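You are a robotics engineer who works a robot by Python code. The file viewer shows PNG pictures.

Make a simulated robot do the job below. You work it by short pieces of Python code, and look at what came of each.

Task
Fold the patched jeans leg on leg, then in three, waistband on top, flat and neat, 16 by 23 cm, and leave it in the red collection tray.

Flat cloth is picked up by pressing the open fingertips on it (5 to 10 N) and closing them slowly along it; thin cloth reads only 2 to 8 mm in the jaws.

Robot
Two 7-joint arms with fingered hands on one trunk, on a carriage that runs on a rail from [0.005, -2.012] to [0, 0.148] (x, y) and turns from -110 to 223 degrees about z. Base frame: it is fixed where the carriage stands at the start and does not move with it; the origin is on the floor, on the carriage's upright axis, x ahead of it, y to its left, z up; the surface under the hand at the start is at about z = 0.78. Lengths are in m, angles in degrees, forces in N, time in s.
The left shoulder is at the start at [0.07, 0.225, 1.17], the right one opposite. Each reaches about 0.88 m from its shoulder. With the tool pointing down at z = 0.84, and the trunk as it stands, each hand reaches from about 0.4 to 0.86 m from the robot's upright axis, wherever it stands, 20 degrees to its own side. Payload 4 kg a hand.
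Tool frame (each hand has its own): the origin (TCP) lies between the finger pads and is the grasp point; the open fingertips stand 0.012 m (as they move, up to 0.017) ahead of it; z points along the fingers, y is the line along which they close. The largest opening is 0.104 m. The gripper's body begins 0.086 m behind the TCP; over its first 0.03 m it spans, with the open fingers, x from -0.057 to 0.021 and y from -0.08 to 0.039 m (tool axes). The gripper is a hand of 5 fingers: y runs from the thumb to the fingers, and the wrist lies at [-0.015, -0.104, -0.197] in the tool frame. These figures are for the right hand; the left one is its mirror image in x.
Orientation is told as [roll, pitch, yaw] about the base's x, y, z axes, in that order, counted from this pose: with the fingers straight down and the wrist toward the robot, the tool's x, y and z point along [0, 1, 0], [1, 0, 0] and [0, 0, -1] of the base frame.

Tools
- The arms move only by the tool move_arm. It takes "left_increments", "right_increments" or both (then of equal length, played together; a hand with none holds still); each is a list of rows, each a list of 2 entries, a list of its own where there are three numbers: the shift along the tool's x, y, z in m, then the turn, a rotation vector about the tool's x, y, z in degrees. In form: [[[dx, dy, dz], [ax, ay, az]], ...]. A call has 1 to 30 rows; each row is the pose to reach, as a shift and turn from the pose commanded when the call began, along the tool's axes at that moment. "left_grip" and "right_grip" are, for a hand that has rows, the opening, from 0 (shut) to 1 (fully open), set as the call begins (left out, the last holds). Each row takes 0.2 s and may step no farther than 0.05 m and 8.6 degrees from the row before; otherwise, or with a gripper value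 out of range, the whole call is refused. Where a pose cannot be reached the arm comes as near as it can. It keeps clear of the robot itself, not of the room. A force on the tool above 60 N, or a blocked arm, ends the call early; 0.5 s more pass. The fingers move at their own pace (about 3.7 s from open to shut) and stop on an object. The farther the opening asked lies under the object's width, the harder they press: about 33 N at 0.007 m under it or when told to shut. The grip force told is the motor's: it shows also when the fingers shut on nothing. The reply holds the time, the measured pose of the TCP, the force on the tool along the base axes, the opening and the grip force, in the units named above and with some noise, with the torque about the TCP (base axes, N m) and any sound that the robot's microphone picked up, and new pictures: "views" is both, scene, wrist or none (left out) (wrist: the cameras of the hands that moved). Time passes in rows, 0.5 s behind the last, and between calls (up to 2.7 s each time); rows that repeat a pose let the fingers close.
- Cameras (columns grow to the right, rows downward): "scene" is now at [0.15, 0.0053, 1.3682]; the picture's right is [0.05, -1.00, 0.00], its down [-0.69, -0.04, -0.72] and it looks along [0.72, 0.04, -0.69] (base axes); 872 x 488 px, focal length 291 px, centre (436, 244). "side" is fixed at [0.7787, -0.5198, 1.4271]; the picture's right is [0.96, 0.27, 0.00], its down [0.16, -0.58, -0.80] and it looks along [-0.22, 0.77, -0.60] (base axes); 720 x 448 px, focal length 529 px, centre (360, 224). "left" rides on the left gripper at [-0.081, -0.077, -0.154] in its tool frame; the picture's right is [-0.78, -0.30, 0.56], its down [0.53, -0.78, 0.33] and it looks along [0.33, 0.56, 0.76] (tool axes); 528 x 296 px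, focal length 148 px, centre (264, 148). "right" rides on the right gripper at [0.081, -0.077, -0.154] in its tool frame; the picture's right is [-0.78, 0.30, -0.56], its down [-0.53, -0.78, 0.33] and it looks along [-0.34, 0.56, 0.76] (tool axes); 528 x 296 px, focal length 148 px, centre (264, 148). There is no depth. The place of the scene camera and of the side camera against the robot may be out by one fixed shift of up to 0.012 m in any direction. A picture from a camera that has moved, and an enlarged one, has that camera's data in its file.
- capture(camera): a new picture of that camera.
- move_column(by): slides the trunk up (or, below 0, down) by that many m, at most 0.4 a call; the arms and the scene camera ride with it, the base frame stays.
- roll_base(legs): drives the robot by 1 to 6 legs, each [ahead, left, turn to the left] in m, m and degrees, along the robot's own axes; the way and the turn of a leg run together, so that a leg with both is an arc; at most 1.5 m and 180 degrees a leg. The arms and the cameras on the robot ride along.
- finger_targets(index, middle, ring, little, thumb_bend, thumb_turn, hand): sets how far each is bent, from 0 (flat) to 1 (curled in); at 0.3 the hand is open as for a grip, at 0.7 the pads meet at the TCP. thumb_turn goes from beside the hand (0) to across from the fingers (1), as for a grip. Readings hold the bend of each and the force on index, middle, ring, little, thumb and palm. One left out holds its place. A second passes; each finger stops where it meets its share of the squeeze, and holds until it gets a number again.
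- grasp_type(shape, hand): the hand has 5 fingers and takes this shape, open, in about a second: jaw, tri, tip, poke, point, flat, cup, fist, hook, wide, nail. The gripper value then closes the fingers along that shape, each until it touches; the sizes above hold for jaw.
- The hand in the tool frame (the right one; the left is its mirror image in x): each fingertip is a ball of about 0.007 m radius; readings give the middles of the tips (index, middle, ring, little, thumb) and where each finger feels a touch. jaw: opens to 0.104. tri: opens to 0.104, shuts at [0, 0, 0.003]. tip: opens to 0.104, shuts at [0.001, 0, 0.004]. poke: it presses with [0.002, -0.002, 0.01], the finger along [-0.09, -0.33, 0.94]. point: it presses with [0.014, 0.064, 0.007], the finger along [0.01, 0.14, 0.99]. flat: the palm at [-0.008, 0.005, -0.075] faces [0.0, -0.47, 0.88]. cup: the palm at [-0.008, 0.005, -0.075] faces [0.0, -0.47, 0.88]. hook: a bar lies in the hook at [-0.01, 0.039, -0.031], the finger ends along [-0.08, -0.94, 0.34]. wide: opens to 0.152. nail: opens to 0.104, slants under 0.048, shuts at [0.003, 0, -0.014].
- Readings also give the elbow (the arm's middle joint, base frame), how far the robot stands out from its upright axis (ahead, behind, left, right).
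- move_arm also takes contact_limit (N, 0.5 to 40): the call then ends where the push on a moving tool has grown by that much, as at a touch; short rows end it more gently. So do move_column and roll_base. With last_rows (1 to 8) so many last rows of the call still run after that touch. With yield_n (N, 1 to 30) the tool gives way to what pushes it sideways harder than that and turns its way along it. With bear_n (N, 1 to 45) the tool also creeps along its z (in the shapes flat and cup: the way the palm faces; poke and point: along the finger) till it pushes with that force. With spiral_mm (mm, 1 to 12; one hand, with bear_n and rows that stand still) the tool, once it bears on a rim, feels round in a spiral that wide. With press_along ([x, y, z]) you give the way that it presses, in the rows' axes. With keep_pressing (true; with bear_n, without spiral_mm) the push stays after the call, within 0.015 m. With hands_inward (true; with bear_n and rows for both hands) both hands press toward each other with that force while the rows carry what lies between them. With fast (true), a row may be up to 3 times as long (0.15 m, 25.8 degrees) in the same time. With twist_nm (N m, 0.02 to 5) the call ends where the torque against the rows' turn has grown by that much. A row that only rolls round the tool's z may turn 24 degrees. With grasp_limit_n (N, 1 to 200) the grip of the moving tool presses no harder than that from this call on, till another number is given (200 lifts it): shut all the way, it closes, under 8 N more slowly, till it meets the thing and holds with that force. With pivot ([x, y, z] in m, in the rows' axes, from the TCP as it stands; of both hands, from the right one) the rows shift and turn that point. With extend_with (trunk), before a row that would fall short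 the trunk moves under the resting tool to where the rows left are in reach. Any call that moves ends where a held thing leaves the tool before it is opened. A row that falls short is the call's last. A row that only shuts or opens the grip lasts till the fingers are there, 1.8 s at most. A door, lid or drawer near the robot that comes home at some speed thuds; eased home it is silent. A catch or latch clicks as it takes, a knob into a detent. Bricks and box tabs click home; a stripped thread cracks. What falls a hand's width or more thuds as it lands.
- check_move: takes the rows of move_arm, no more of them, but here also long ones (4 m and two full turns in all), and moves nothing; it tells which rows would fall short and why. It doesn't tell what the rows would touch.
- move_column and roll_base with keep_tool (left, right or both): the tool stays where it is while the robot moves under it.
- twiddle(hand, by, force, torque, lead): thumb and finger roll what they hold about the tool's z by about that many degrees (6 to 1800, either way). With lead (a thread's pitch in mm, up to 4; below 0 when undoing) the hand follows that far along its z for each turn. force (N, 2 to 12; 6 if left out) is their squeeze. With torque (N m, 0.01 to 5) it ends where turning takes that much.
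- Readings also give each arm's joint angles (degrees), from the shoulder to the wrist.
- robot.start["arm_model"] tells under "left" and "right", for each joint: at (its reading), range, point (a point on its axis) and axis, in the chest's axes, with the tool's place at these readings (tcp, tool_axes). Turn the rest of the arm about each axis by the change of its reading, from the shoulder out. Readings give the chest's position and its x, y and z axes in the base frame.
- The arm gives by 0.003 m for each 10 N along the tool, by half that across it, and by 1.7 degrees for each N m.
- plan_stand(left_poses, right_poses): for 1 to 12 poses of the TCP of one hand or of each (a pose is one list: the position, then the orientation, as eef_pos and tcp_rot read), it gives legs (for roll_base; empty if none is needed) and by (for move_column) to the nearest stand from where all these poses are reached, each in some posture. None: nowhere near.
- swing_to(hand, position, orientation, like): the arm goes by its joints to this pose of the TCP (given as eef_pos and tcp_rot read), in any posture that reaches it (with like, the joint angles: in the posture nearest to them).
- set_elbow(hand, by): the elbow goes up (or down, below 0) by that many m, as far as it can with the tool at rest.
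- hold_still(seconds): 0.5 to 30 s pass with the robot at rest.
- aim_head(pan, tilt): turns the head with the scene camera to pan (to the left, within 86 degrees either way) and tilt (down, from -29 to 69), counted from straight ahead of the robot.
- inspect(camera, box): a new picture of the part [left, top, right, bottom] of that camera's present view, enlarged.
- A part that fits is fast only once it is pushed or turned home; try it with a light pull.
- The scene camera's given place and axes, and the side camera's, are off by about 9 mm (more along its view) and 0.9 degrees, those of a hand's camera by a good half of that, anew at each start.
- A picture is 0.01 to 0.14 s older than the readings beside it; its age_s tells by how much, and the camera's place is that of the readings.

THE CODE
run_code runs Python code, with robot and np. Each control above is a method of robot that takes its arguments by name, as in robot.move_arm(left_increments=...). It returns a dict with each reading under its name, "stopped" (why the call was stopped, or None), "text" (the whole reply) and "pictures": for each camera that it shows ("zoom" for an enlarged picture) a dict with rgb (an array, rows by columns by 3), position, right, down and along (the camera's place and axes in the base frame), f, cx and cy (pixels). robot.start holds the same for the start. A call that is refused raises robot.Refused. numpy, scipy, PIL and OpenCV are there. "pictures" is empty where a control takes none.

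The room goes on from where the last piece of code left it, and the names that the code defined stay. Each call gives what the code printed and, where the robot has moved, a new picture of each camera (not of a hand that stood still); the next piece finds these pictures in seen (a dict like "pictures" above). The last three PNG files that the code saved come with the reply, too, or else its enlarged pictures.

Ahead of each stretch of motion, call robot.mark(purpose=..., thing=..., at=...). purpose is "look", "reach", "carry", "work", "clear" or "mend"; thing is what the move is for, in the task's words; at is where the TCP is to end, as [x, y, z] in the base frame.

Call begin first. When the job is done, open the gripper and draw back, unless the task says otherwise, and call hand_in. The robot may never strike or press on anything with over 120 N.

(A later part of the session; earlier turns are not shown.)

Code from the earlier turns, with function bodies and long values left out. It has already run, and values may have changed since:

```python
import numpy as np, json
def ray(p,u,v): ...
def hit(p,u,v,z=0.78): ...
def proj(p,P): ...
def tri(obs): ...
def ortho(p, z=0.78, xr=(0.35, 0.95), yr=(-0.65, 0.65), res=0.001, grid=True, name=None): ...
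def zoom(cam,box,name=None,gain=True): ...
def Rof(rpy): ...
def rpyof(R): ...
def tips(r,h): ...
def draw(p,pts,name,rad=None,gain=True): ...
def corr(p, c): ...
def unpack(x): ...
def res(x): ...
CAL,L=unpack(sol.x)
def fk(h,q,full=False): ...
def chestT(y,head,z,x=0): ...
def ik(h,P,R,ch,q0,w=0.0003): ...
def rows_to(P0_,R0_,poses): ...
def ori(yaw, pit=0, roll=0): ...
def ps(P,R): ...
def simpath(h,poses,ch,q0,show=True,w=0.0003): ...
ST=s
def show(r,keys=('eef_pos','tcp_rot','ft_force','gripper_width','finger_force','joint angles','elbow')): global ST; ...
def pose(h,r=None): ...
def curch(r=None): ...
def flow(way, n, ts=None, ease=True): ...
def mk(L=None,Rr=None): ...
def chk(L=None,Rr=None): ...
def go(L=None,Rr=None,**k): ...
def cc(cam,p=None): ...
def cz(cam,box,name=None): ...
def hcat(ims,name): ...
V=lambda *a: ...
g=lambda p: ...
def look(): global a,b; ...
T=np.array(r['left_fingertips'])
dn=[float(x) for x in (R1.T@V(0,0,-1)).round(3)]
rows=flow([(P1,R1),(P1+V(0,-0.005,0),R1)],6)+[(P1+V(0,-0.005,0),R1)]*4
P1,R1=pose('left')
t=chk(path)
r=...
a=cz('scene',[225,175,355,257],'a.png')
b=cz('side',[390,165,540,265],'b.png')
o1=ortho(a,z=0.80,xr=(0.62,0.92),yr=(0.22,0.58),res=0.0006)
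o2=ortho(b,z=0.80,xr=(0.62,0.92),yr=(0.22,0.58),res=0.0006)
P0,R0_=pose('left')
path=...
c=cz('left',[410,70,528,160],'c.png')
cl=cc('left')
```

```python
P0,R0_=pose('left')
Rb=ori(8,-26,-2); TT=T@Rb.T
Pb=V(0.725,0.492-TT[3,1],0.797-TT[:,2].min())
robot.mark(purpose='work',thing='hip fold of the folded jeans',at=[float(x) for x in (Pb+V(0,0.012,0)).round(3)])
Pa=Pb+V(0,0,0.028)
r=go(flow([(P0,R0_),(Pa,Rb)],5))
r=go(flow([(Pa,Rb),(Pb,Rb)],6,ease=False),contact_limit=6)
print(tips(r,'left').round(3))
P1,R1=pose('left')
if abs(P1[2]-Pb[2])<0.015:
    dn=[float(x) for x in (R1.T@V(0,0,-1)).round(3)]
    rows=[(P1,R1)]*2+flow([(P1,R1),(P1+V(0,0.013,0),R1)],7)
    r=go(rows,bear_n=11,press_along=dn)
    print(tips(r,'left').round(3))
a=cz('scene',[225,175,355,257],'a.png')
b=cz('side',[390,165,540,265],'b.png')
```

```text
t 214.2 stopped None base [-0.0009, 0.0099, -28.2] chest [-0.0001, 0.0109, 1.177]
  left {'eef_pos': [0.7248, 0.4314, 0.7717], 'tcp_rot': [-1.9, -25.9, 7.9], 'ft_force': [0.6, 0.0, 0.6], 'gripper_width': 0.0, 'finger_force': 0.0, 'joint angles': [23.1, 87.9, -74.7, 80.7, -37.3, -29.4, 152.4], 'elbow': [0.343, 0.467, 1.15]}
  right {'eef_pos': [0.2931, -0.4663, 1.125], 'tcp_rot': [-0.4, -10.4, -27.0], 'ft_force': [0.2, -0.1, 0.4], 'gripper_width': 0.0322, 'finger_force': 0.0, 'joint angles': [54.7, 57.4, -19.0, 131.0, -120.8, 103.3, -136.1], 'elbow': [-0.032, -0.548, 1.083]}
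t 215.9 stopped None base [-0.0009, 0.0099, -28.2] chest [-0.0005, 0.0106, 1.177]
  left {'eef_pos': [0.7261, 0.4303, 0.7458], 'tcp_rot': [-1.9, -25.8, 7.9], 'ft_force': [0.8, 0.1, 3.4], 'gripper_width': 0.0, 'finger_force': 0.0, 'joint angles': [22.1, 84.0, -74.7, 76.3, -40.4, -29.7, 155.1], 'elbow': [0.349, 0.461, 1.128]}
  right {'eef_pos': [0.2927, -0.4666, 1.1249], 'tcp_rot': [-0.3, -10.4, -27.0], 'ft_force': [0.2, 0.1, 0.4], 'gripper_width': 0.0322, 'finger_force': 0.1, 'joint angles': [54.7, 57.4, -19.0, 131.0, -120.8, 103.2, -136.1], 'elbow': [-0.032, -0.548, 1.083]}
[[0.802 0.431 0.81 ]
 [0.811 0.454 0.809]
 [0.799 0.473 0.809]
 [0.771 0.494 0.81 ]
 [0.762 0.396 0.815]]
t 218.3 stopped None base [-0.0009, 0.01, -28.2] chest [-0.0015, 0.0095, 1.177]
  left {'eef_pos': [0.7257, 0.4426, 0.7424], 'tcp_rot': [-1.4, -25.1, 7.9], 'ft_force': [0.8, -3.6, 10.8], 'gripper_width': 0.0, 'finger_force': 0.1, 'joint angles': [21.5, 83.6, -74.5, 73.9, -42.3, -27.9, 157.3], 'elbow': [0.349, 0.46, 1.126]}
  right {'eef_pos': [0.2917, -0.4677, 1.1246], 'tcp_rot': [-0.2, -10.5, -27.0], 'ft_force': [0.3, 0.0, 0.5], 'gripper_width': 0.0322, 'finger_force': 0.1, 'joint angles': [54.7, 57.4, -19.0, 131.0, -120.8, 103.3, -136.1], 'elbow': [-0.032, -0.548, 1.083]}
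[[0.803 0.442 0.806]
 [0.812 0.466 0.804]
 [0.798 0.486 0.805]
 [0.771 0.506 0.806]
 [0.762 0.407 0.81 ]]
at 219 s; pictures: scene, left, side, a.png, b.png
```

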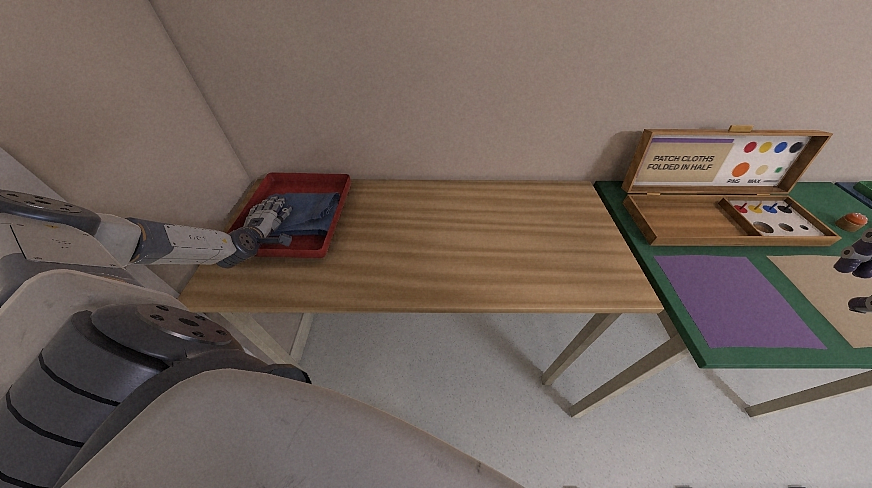

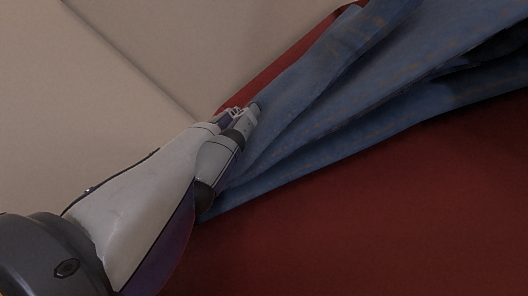

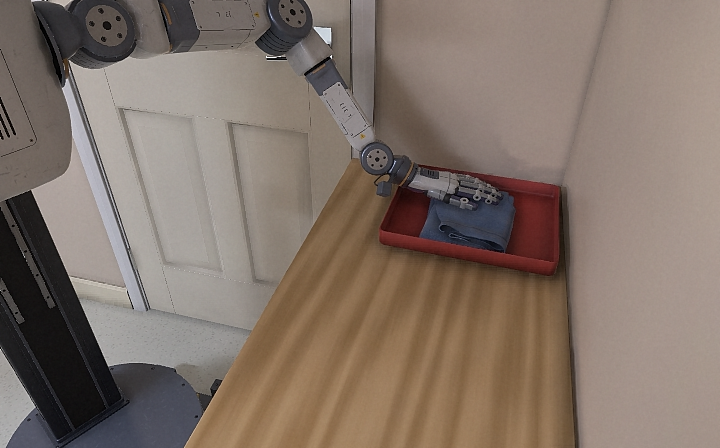

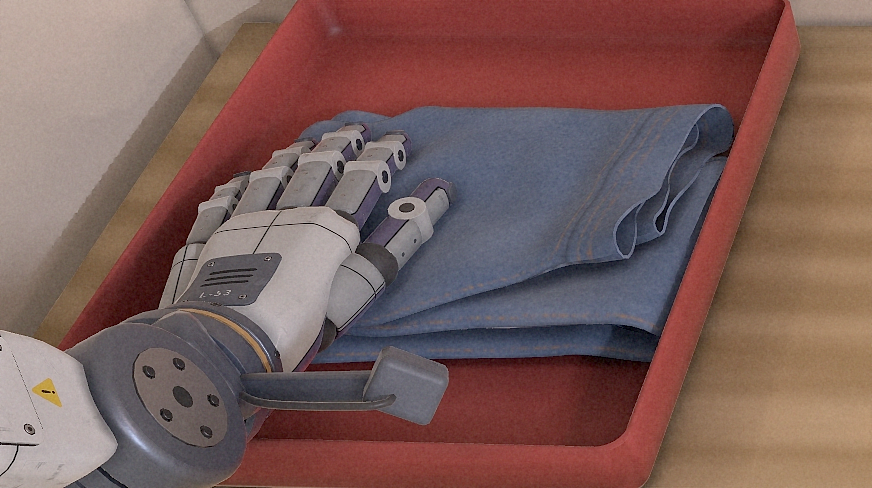

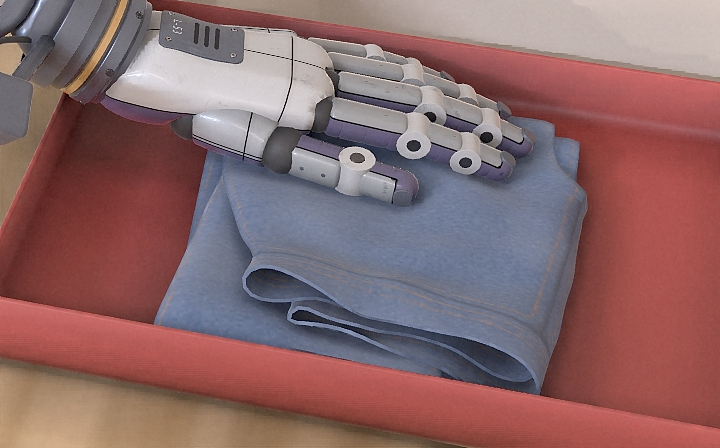

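```python
robot.mark(purpose='work',thing='hip fold of the folded jeans',at=[0.726,0.453,0.745])
P1,R1=pose('left')
dn=[float(x) for x in (R1.T@V(0,0,-1)).round(3)]
rows=[(P1,R1)]*3+flow([(P1,R1),(P1+V(0,0.011,0),R1)],6)
r=go(rows,bear_n=3.5,press_along=dn)
print(tips(r,'left').round(3))
a=cz('scene',[225,175,355,257],'a.png')
b=cz('side',[390,165,540,265],'b.png')
```

```text
t 220.8 stopped None base [-0.0009, 0.01, -28.2] chest [-0.0003, 0.0106, 1.1769]
  left {'eef_pos': [0.726, 0.454, 0.745], 'tcp_rot': [-2.1, -25.7, 8.1], 'ft_force': [1.2, -1.2, 2.8], 'gripper_width': 0.0959, 'finger_force': 0.0, 'joint angles': [20.3, 84.1, -74.3, 72.8, -46.5, -27.9, 162.6], 'elbow': [0.347, 0.462, 1.128]}
  right {'eef_pos': [0.2928, -0.4666, 1.1248], 'tcp_rot': [-0.3, -10.4, -27.0], 'ft_force': [0.2, -0.1, 0.3], 'gripper_width': 0.0322, 'finger_force': 0.0, 'joint angles': [54.7, 57.4, -19.0, 131.0, -120.8, 103.3, -136.1], 'elbow': [-0.032, -0.548, 1.083]}
[[0.802 0.454 0.809]
 [0.811 0.478 0.808]
 [0.798 0.498 0.808]
 [0.771 0.517 0.809]
 [0.761 0.422 0.813]]
at 222 s; pictures: scene, left, side, a.png, b.png
```

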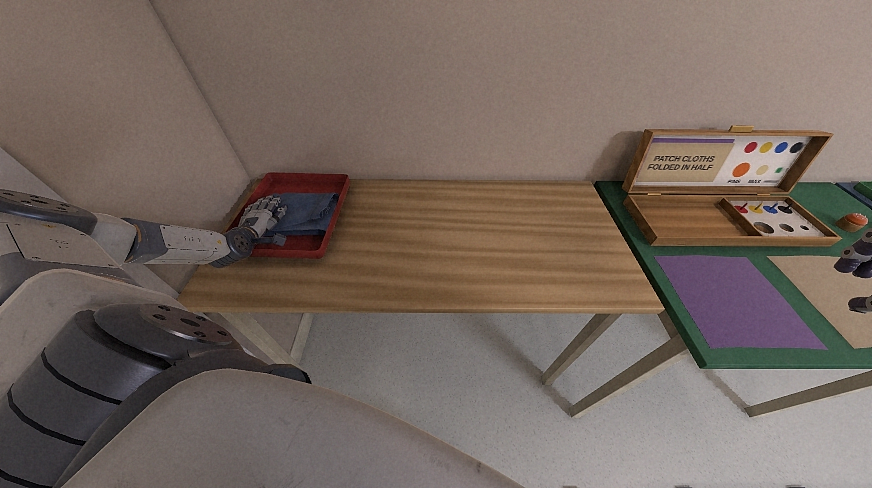

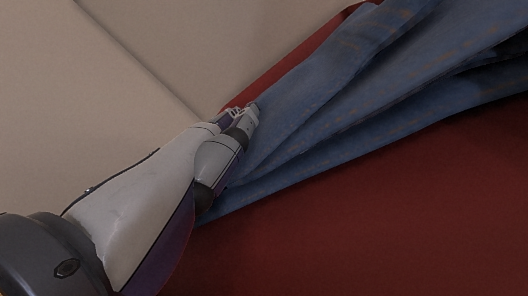

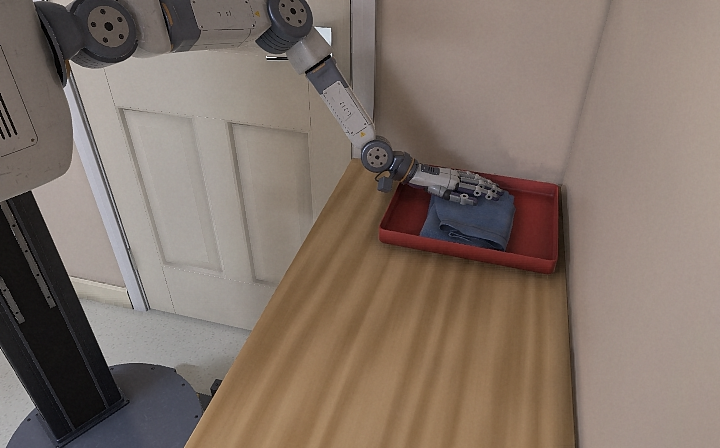

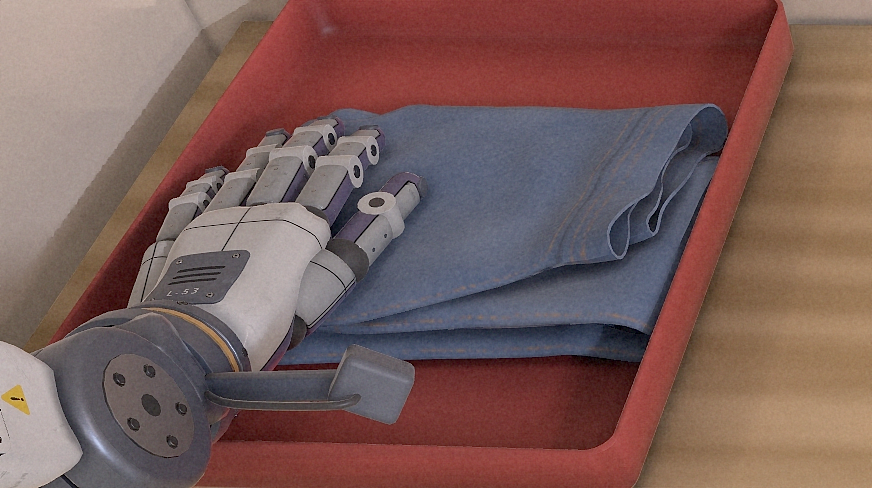

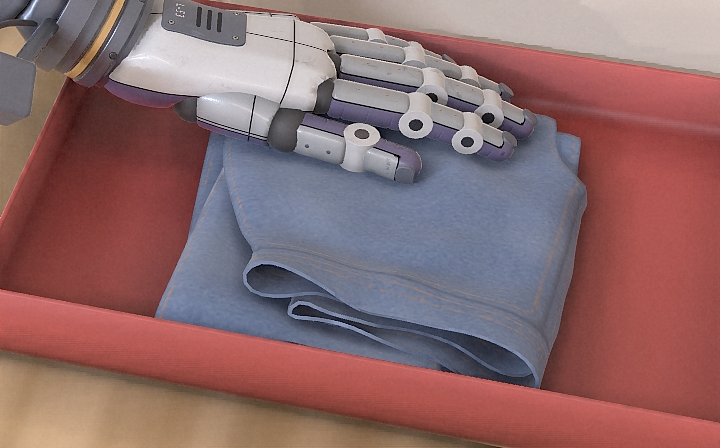

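```python
robot.mark(purpose='clear',thing='folded jeans',at=[0.755,0.335,0.875])
P1,R1=pose('left')
path=flow([(P1,R1),(P1+V(0,-0.003,0.04),ori(8,-24,-1)),(V(0.745,0.39,0.85),ori(6,-12)),(V(0.755,0.335,0.875),ori(2,-3))],14)
t=chk(path)
if 'every row is in reach' in t: r=go(path)
a=cz('scene',[225,175,355,257],'a.png')
b=cz('side',[390,165,540,265],'b.png')
o1=ortho(a,z=0.80,xr=(0.62,0.92),yr=(0.22,0.58),res=0.0006)
o2=ortho(b,z=0.80,xr=(0.62,0.92),yr=(0.22,0.58),res=0.0006)
hcat([o1,o2],'o.png')
```

```text
every row is in reach
left fingertips at the last pose, as now bent (base frame): [[0.848, 0.327, 0.903], [0.858, 0.35, 0.898], [0.849, 0.372, 0.903], [0.825, 0.393, 0.913], [0.808, 0.297, 0.923]]
t 226.1 stopped None base [-0.0009, 0.0099, -28.2] chest [-0.0001, 0.011, 1.177]
  left {'eef_pos': [0.7535, 0.3355, 0.8729], 'tcp_rot': [-0.3, -3.1, 2.0], 'ft_force': [0.6, 0.2, 0.2], 'gripper_width': 0.0959, 'finger_force': 0.0, 'joint angles': [24.4, 86.5, -40.2, 85.2, 61.1, -40.4, 43.0], 'elbow': [0.352, 0.462, 1.153]}
  right {'eef_pos': [0.293, -0.4663, 1.1249], 'tcp_rot': [-0.4, -10.4, -27.0], 'ft_force': [0.1, -0.3, 0.5], 'gripper_width': 0.0322, 'finger_force': 0.1, 'joint angles': [54.7, 57.4, -19.0, 131.0, -120.8, 103.3, -136.1], 'elbow': [-0.032, -0.548, 1.083]}
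at 226 s; pictures: scene, left, side, a.png, b.png, o.png
```

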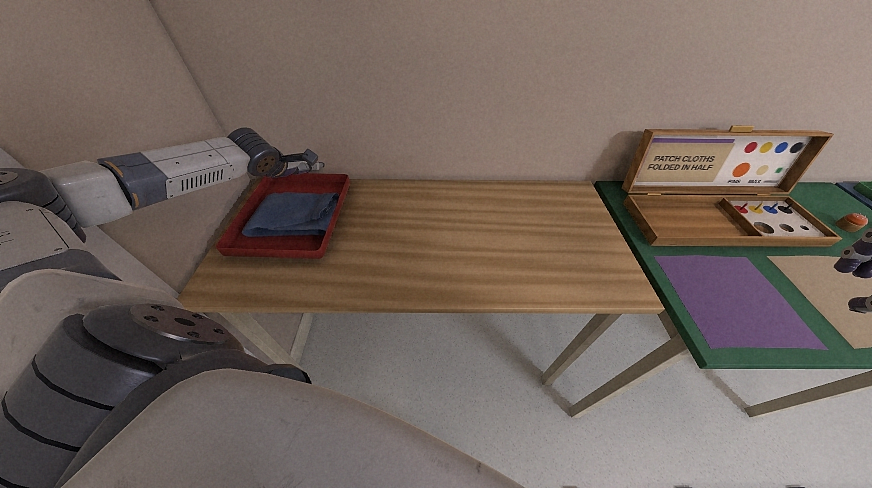

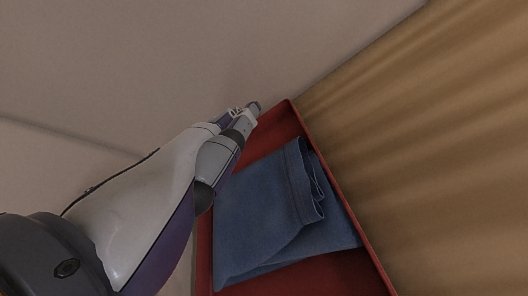

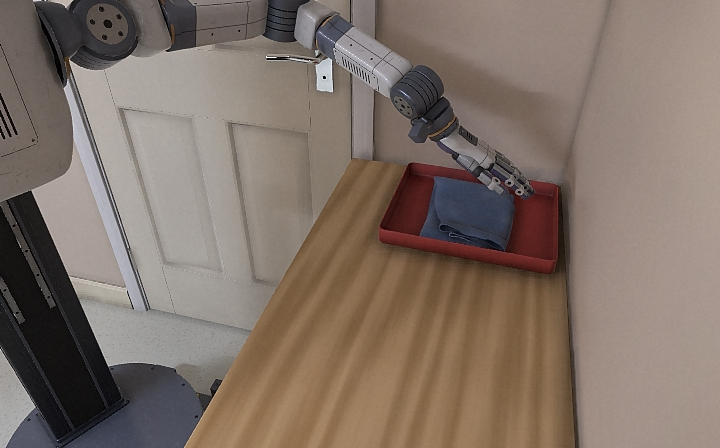

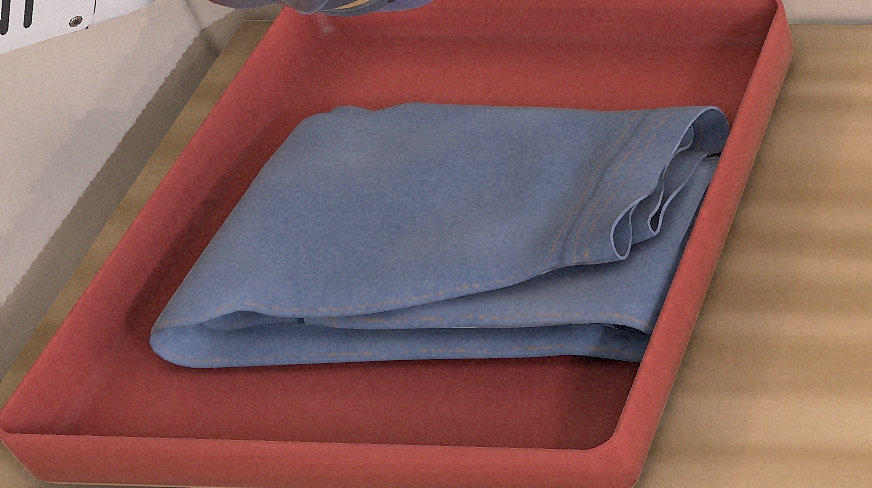

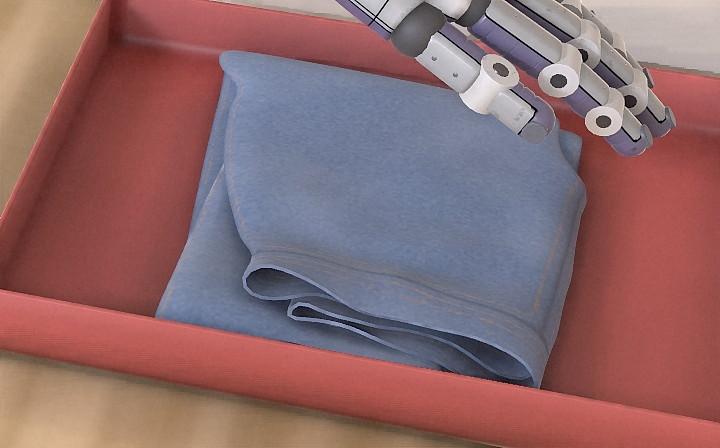

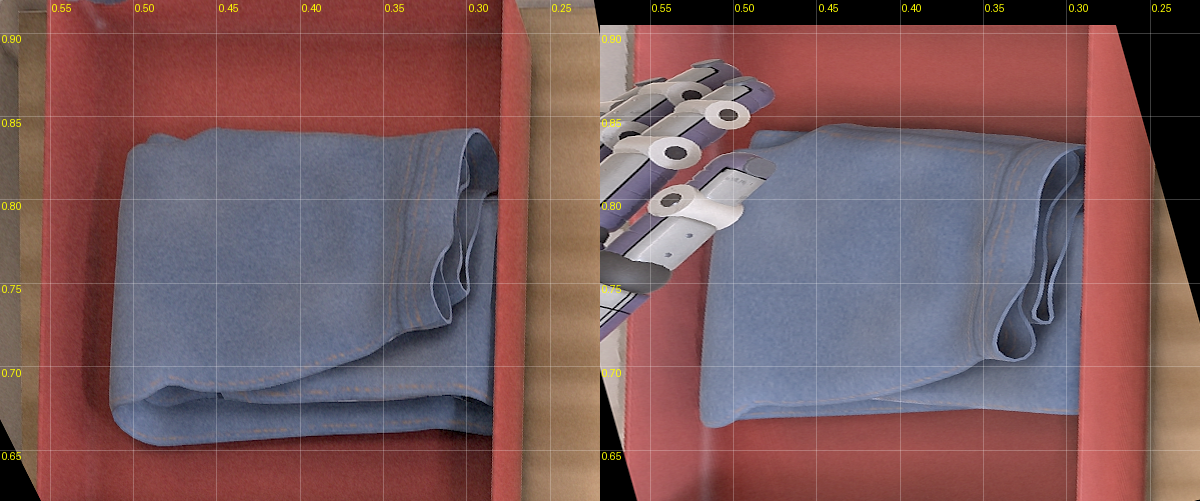

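```python
robot.mark(purpose='work',thing='waistband corner of the folded jeans',at=[0.702,0.309,0.808])
r=robot.grasp_type(shape='jaw',hand='left'); show(r)
P1,R1=pose('left')
Rc=ori(2,-4,-2)
Pc=V(0.701,0.309,0.842)
path=flow([(P1,R1),(V(0.715,0.314,0.865),Rc),(Pc,Rc)],13,ts=[0,0.65,1])
r=go(path,left_grip=0.29)
print(tips(r,'left').round(3))
if r['left_gripper_width']<0.04:
    r=go(flow([(Pc,Rc),(V(0.701,0.309,0.800),Rc)],9,ease=False),contact_limit=6)
    print(tips(r,'left').round(3))
    P1,R1=pose('left')
    dn=[float(x) for x in (R1.T@V(0,0,-1)).round(3)]
    r=go([(P1,R1)]*10,bear_n=12,press_along=dn)
    print(tips(r,'left').round(3))
a=cz('scene',[225,175,355,257],'a.png')
b=cz('side',[390,165,540,265],'b.png')
```

```text
t 227.0 stopped None base [-0.0009, 0.0099, -28.2] chest [-0.0001, 0.011, 1.177]
  left {'eef_pos': [0.7535, 0.3354, 0.8728], 'tcp_rot': [-0.3, -3.1, 2.0], 'ft_force': [0.5, 0.2, 0.3], 'gripper_width': 0.1001, 'finger_force': 0.1, 'joint angles': [24.4, 86.5, -40.2, 85.2, 61.1, -40.4, 43.0], 'elbow': [0.352, 0.462, 1.153]}
  right {'eef_pos': [0.2931, -0.4663, 1.125], 'tcp_rot': [-0.4, -10.4, -27.0], 'ft_force': [0.2, -0.4, 0.2], 'gripper_width': 0.0322, 'finger_force': 0.1, 'joint angles': [54.7, 57.4, -19.0, 131.0, -120.8, 103.3, -136.1], 'elbow': [-0.032, -0.548, 1.083]}
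t 230.1 stopped None base [-0.0009, 0.0099, -28.2] chest [-0.0001, 0.0109, 1.177]
  left {'eef_pos': [0.701, 0.3099, 0.8419], 'tcp_rot': [-1.9, -4.2, 1.7], 'ft_force': [0.7, 0.1, 0.2], 'gripper_width': 0.0301, 'finger_force': 0.0, 'joint angles': [18.5, 92.8, -46.9, 97.7, 46.2, -32.9, 67.5], 'elbow': [0.339, 0.471, 1.183]}
  right {'eef_pos': [0.293, -0.4663, 1.1249], 'tcp_rot': [-0.4, -10.4, -27.0], 'ft_force': [0.2, -0.5, 0.4], 'gripper_width': 0.0322, 'finger_force': 0.0, 'joint angles': [54.7, 57.4, -19.0, 131.0, -120.8, 103.3, -136.1], 'elbow': [-0.032, -0.548, 1.083]}
[[0.724 0.304 0.839]
 [0.723 0.322 0.839]
 [0.722 0.339 0.842]
 [0.724 0.353 0.854]
 [0.679 0.309 0.837]]
t 232.5 stopped stopped in row 9 (left hand): the force on the tool changed by as much as was asked; the commanded pose now lies on the row's line, as far along as the tool got base [-0.0009, 0.01, -28.2] chest [-0.0004, 0.0109, 1.1769]
  left {'eef_pos': [0.7011, 0.3091, 0.8109], 'tcp_rot': [-1.8, -3.9, 2.2], 'ft_force': [0.3, 0.3, 3.0], 'gripper_width': 0.0304, 'finger_force': 0.0, 'joint angles': [17.4, 89.0, -47.6, 95.0, 41.9, -32.5, 69.7], 'elbow': [0.345, 0.467, 1.161]}
  right {'eef_pos': [0.2927, -0.4664, 1.1249], 'tcp_rot': [-0.4, -10.4, -27.0], 'ft_force': [0.2, -0.1, 0.1], 'gripper_width': 0.0322, 'finger_force': 0.1, 'joint angles': [54.7, 57.4, -19.0, 131.0, -120.8, 103.3, -136.1], 'elbow': [-0.032, -0.548, 1.083]}
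[[0.724 0.304 0.809]
 [0.723 0.322 0.808]
 [0.723 0.338 0.812]
 [0.724 0.353 0.823]
 [0.679 0.308 0.806]]
t 234.8 stopped None base [-0.0009, 0.01, -28.2] chest [-0.0021, 0.0103, 1.177]
  left {'eef_pos': [0.7014, 0.3086, 0.8065], 'tcp_rot': [-1.7, -4.8, 2.2], 'ft_force': [-0.7, 1.4, 12.5], 'gripper_width': 0.0294, 'finger_force': 0.0, 'joint angles': [16.9, 88.3, -47.8, 94.6, 39.0, -31.8, 72.0], 'elbow': [0.345, 0.466, 1.1571]}
  right {'eef_pos': [0.2912, -0.4669, 1.1251], 'tcp_rot': [-0.3, -10.5, -27.0], 'ft_force': [0.2, -0.1, 0.2], 'gripper_width': 0.0322, 'finger_force': 0.0, 'joint angles': [54.7, 57.4, -19.0, 131.0, -120.8, 103.2, -136.1], 'elbow': [-0.032, -0.548, 1.083]}
[[0.724 0.303 0.805]
 [0.723 0.321 0.804]
 [0.723 0.337 0.808]
 [0.724 0.352 0.819]
 [0.679 0.308 0.802]]
at 235 s; pictures: scene, left, side, a.png, b.png
```

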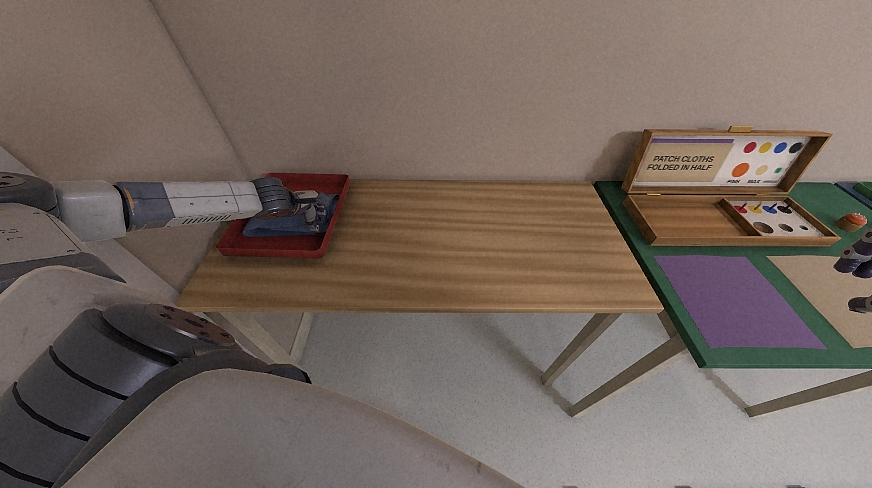

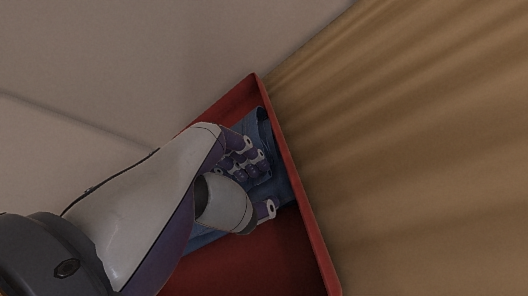

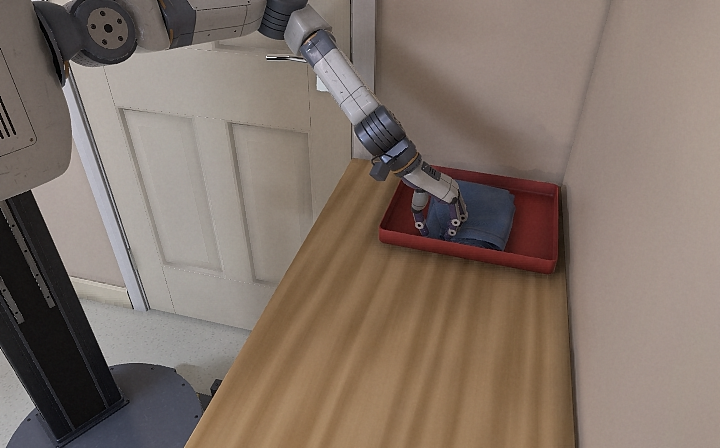

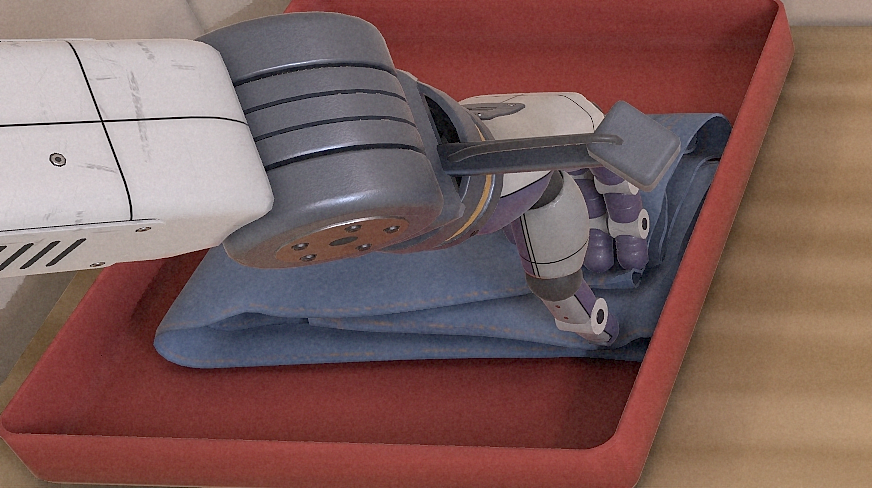

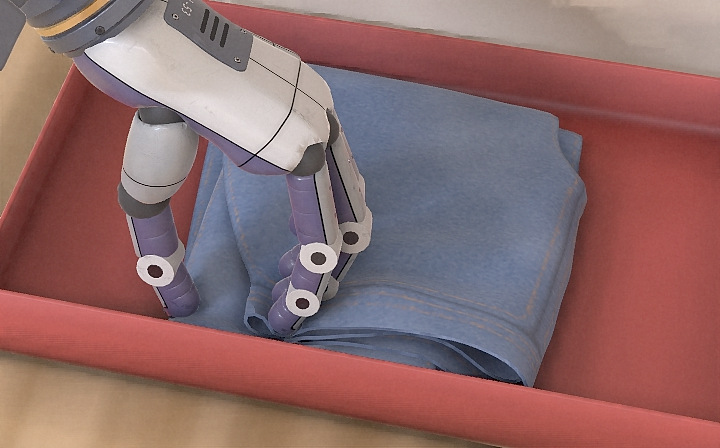

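```python
robot.mark(purpose='clear',thing='folded jeans in the tray',at=[0.62,0.16,1.0])
P1,R1=pose('left')
P2=P1+V(0,0,0.055)
r=go(flow([(P1,R1),(P2,R1)],5))
P2,R2=pose('left')
path=flow([(P2,R2),(V(0.685,0.275,0.935),ori(-3,-4)),(V(0.62,0.16,1.0),ori(-15,-4))],13)
t=chk(path)
out=simpath('left',path[2::3]+[path[-1]],curch(),ST['left_joint angles'])
if 'every row is in reach' in t: r=go(path,left_grip=1.0)
a=cz('scene',[225,175,355,257],'a.png')
b=cz('side',[390,165,540,265],'b.png')
o1=ortho(a,z=0.80,xr=(0.62,0.92),yr=(0.22,0.58),res=0.0006)
o2=ortho(b,z=0.80,xr=(0.62,0.92),yr=(0.22,0.58),res=0.0006)
hcat([o1,o2],'o.png')
```

```text
t 236.4 stopped None base [-0.0009, 0.0099, -28.2] chest [-0.0003, 0.0109, 1.1769]
  left {'eef_pos': [0.7016, 0.3087, 0.8545], 'tcp_rot': [-1.7, -3.9, 2.2], 'ft_force': [0.6, 0.2, 0.2], 'gripper_width': 0.0299, 'finger_force': 0.1, 'joint angles': [18.7, 93.7, -45.6, 98.6, 48.5, -34.6, 66.0], 'elbow': [0.338, 0.471, 1.189]}
  right {'eef_pos': [0.2929, -0.4663, 1.1251], 'tcp_rot': [-0.3, -10.4, -27.0], 'ft_force': [0.5, -0.3, 0.0], 'gripper_width': 0.0322, 'finger_force': 0.1, 'joint angles': [54.7, 57.3, -19.0, 131.0, -120.8, 103.3, -136.1], 'elbow': [-0.032, -0.548, 1.083]}
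every row is in reach
left fingertips at the last pose, as now bent (base frame): [[0.64, 0.149, 0.998], [0.645, 0.165, 0.998], [0.649, 0.182, 1.002], [0.654, 0.195, 1.014], [0.598, 0.167, 0.996]]
l [0.696 0.297 0.895] [ 20.  98. -43. 103.  54. -38.  62.] 0.0 0.0 elbow [0.33 0.47 1.21] wr [0.58 0.32 1.08]
l [0.68  0.265 0.946] [ 22. 101. -38. 110.  60. -43.  57.] 0.0 0.0 elbow [0.32 0.48 1.23] wr [0.56 0.29 1.14]
l [0.651 0.214 0.984] [ 24. 101. -32. 117.  63. -49.  55.] 0.0 0.0 elbow [0.32 0.48 1.24] wr [0.54 0.25 1.17]
l [0.625 0.169 0.999] [ 25.  97. -27. 123.  62. -58.  55.] 0.0 0.0 elbow [0.33 0.47 1.21] wr [0.51 0.21 1.19]
l [0.62 0.16 1.  ] [ 25.  95. -26. 124.  61. -60.  55.] 0.0 0.0 elbow [0.33 0.47 1.2 ] wr [0.51 0.21 1.19]
t 239.4 stopped None base [-0.0009, 0.0099, -28.2] chest [0.0, 0.0109, 1.177]
  left {'eef_pos': [0.6202, 0.1609, 1.0002], 'tcp_rot': [0.0, -4.2, -15.2], 'ft_force': [0.7, 0.2, 0.1], 'gripper_width': 0.0973, 'finger_force': 0.1, 'joint angles': [24.6, 96.1, -25.6, 124.5, 61.2, -58.8, 55.1], 'elbow': [0.332, 0.473, 1.209]}
  right {'eef_pos': [0.2932, -0.4664, 1.1249], 'tcp_rot': [-0.4, -10.4, -27.0], 'ft_force': [0.5, -0.2, 0.1], 'gripper_width': 0.0322, 'finger_force': 0.0, 'joint angles': [54.7, 57.4, -19.0, 131.0, -120.8, 103.3, -136.1], 'elbow': [-0.032, -0.548, 1.083]}
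at 241 s; pictures: scene, left, side, a.png, b.png, o.png
```

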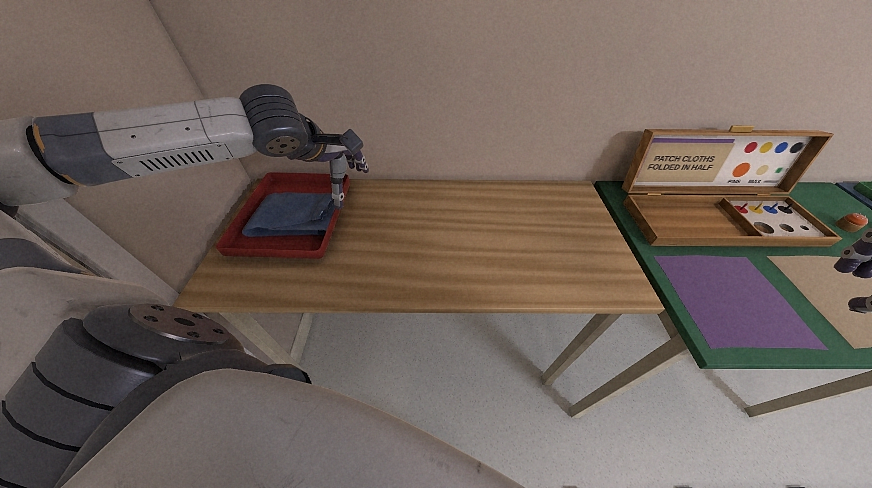

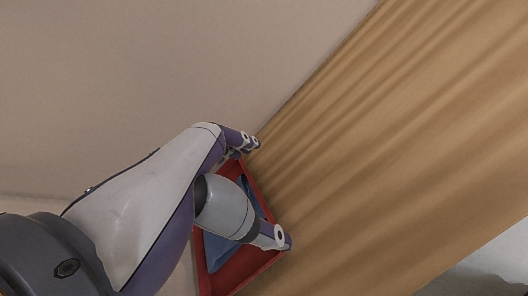

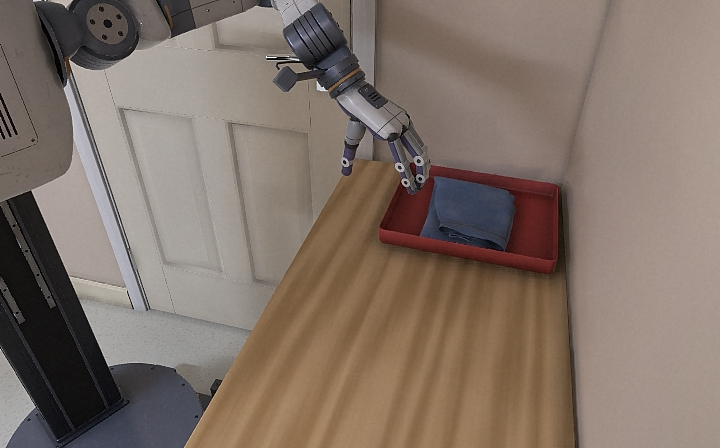

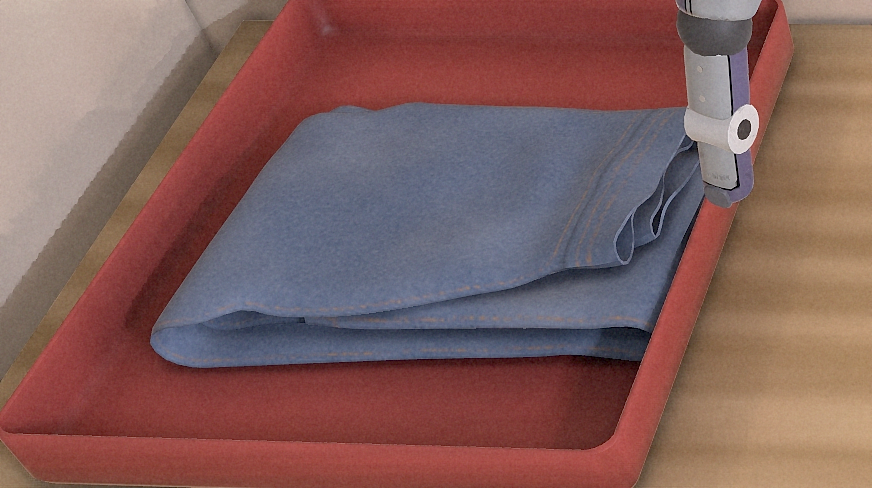

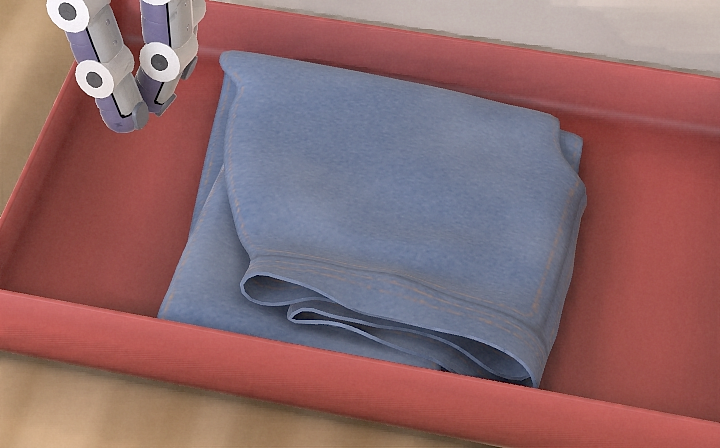

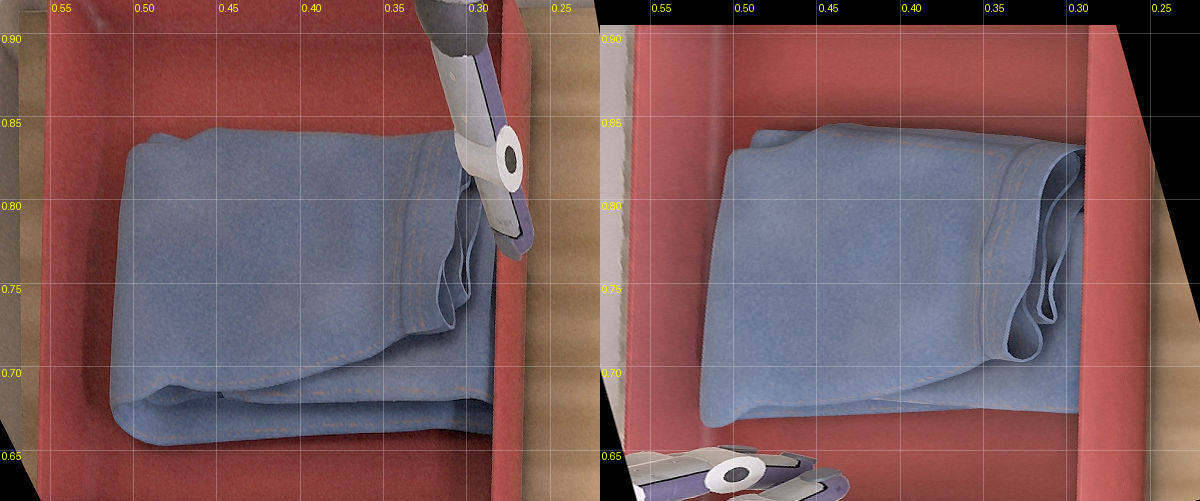

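```python
robot.mark(purpose='clear',thing='right hand, job done',at=[0.293,-0.466,1.125])
r=robot.move_arm(right_increments=[[[0,0,0],[0,0,0]]],right_grip=1.0); show(r)
for nm,(ua,va),(ub,vb) in [('waist near tip',(624,265),(242,294)),('waist lower tip',(654,240),(290,316)),('B near',(151,340),(221,60))]:
    print(nm,tri([(a,ua,va),(b,ub,vb)]))
s0=corr(robot.start['pictures']['side'],CAL['side']); s1=cc('side')
hcat([ortho(s0,z=0.814,xr=(0.54,0.98),yr=(0.20,0.62),res=0.0008),ortho(s1,z=0.814,xr=(0.54,0.98),yr=(0.20,0.62),res=0.0008)],'t.png')
```

```text
t 242.8 stopped None base [-0.0009, 0.0099, -28.2] chest [-0.0001, 0.0109, 1.177]
  left {'eef_pos': [0.6202, 0.1612, 1.0], 'tcp_rot': [-0.1, -4.2, -15.2], 'ft_force': [0.6, 0.1, 0.2], 'gripper_width': 0.0973, 'finger_force': 0.1, 'joint angles': [24.6, 96.1, -25.7, 124.4, 61.3, -58.7, 55.1], 'elbow': [0.332, 0.473, 1.21]}
  right {'eef_pos': [0.2931, -0.4663, 1.1249], 'tcp_rot': [-0.4, -10.4, -27.0], 'ft_force': [0.5, -0.2, 0.1], 'gripper_width': 0.1019, 'finger_force': 0.0, 'joint angles': [54.7, 57.4, -19.0, 131.0, -120.8, 103.3, -136.1], 'elbow': [-0.032, -0.548, 1.083]}
waist near tip (array([0.70674681, 0.30069722, 0.81480843]), [np.float64(0.00029640881042887685), np.float64(0.0002964088104290724)])
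waist lower tip (array([0.72802587, 0.29343183, 0.81196691]), [np.float64(0.0005656040786858392), np.float64(0.0005656040786860422)])
B near (array([0.66546975, 0.50729941, 0.80274937]), [np.float64(0.0015748668958722259), np.float64(0.0015748668958722048)])
at 244 s; pictures: scene, right, side, t.png
```

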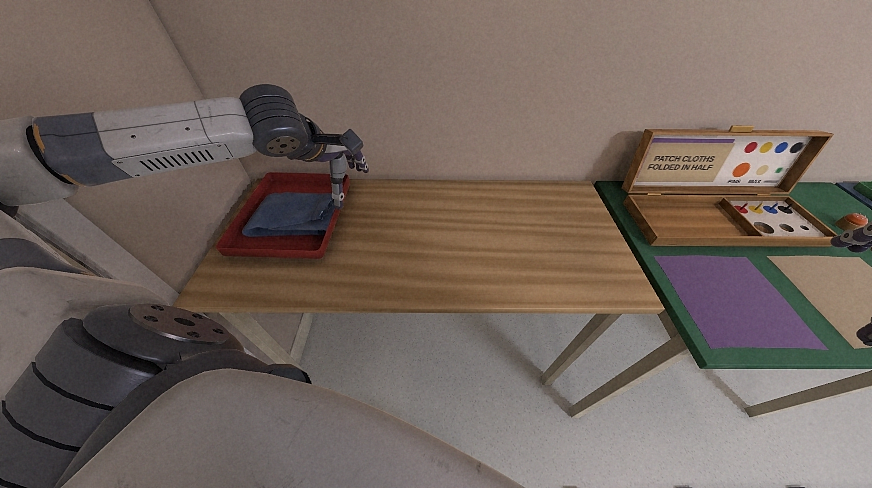

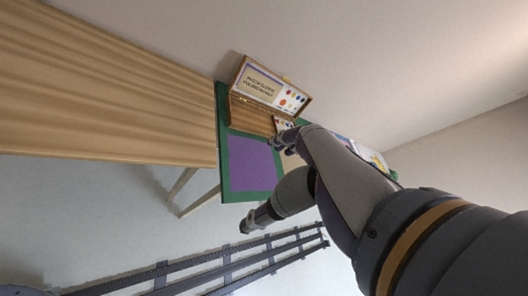

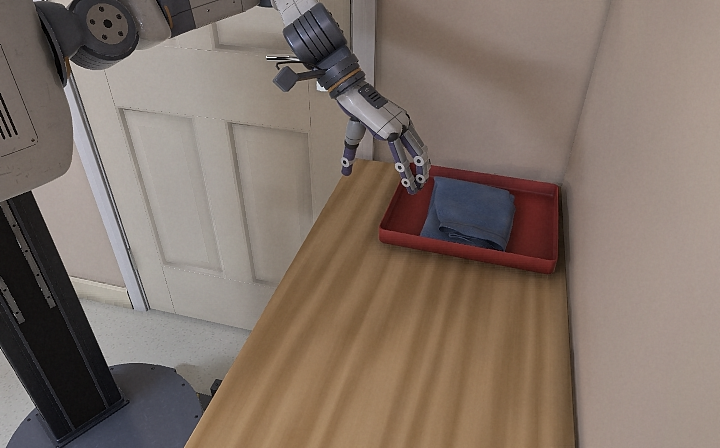

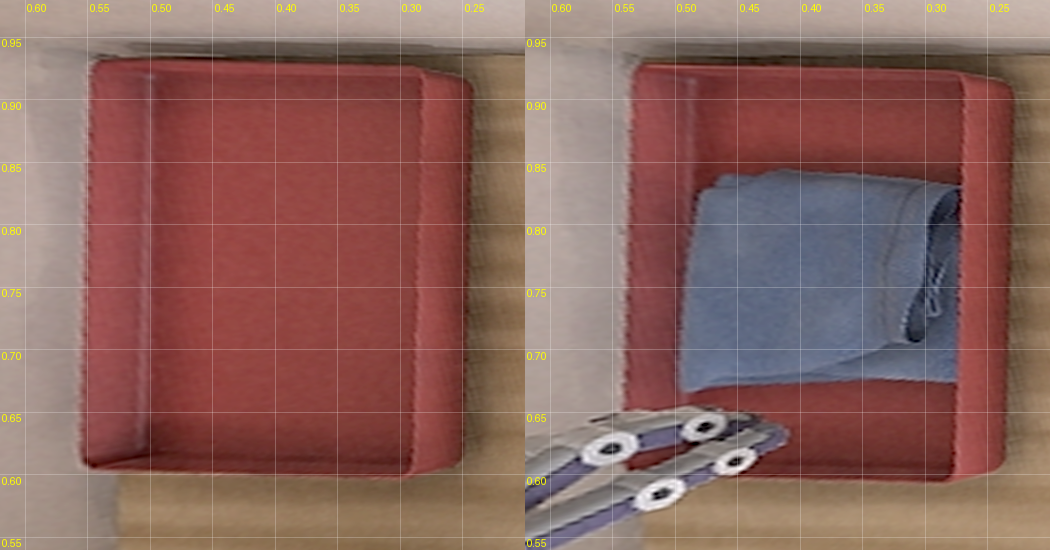

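Request:
hand_in()

```text
Handed in.
```

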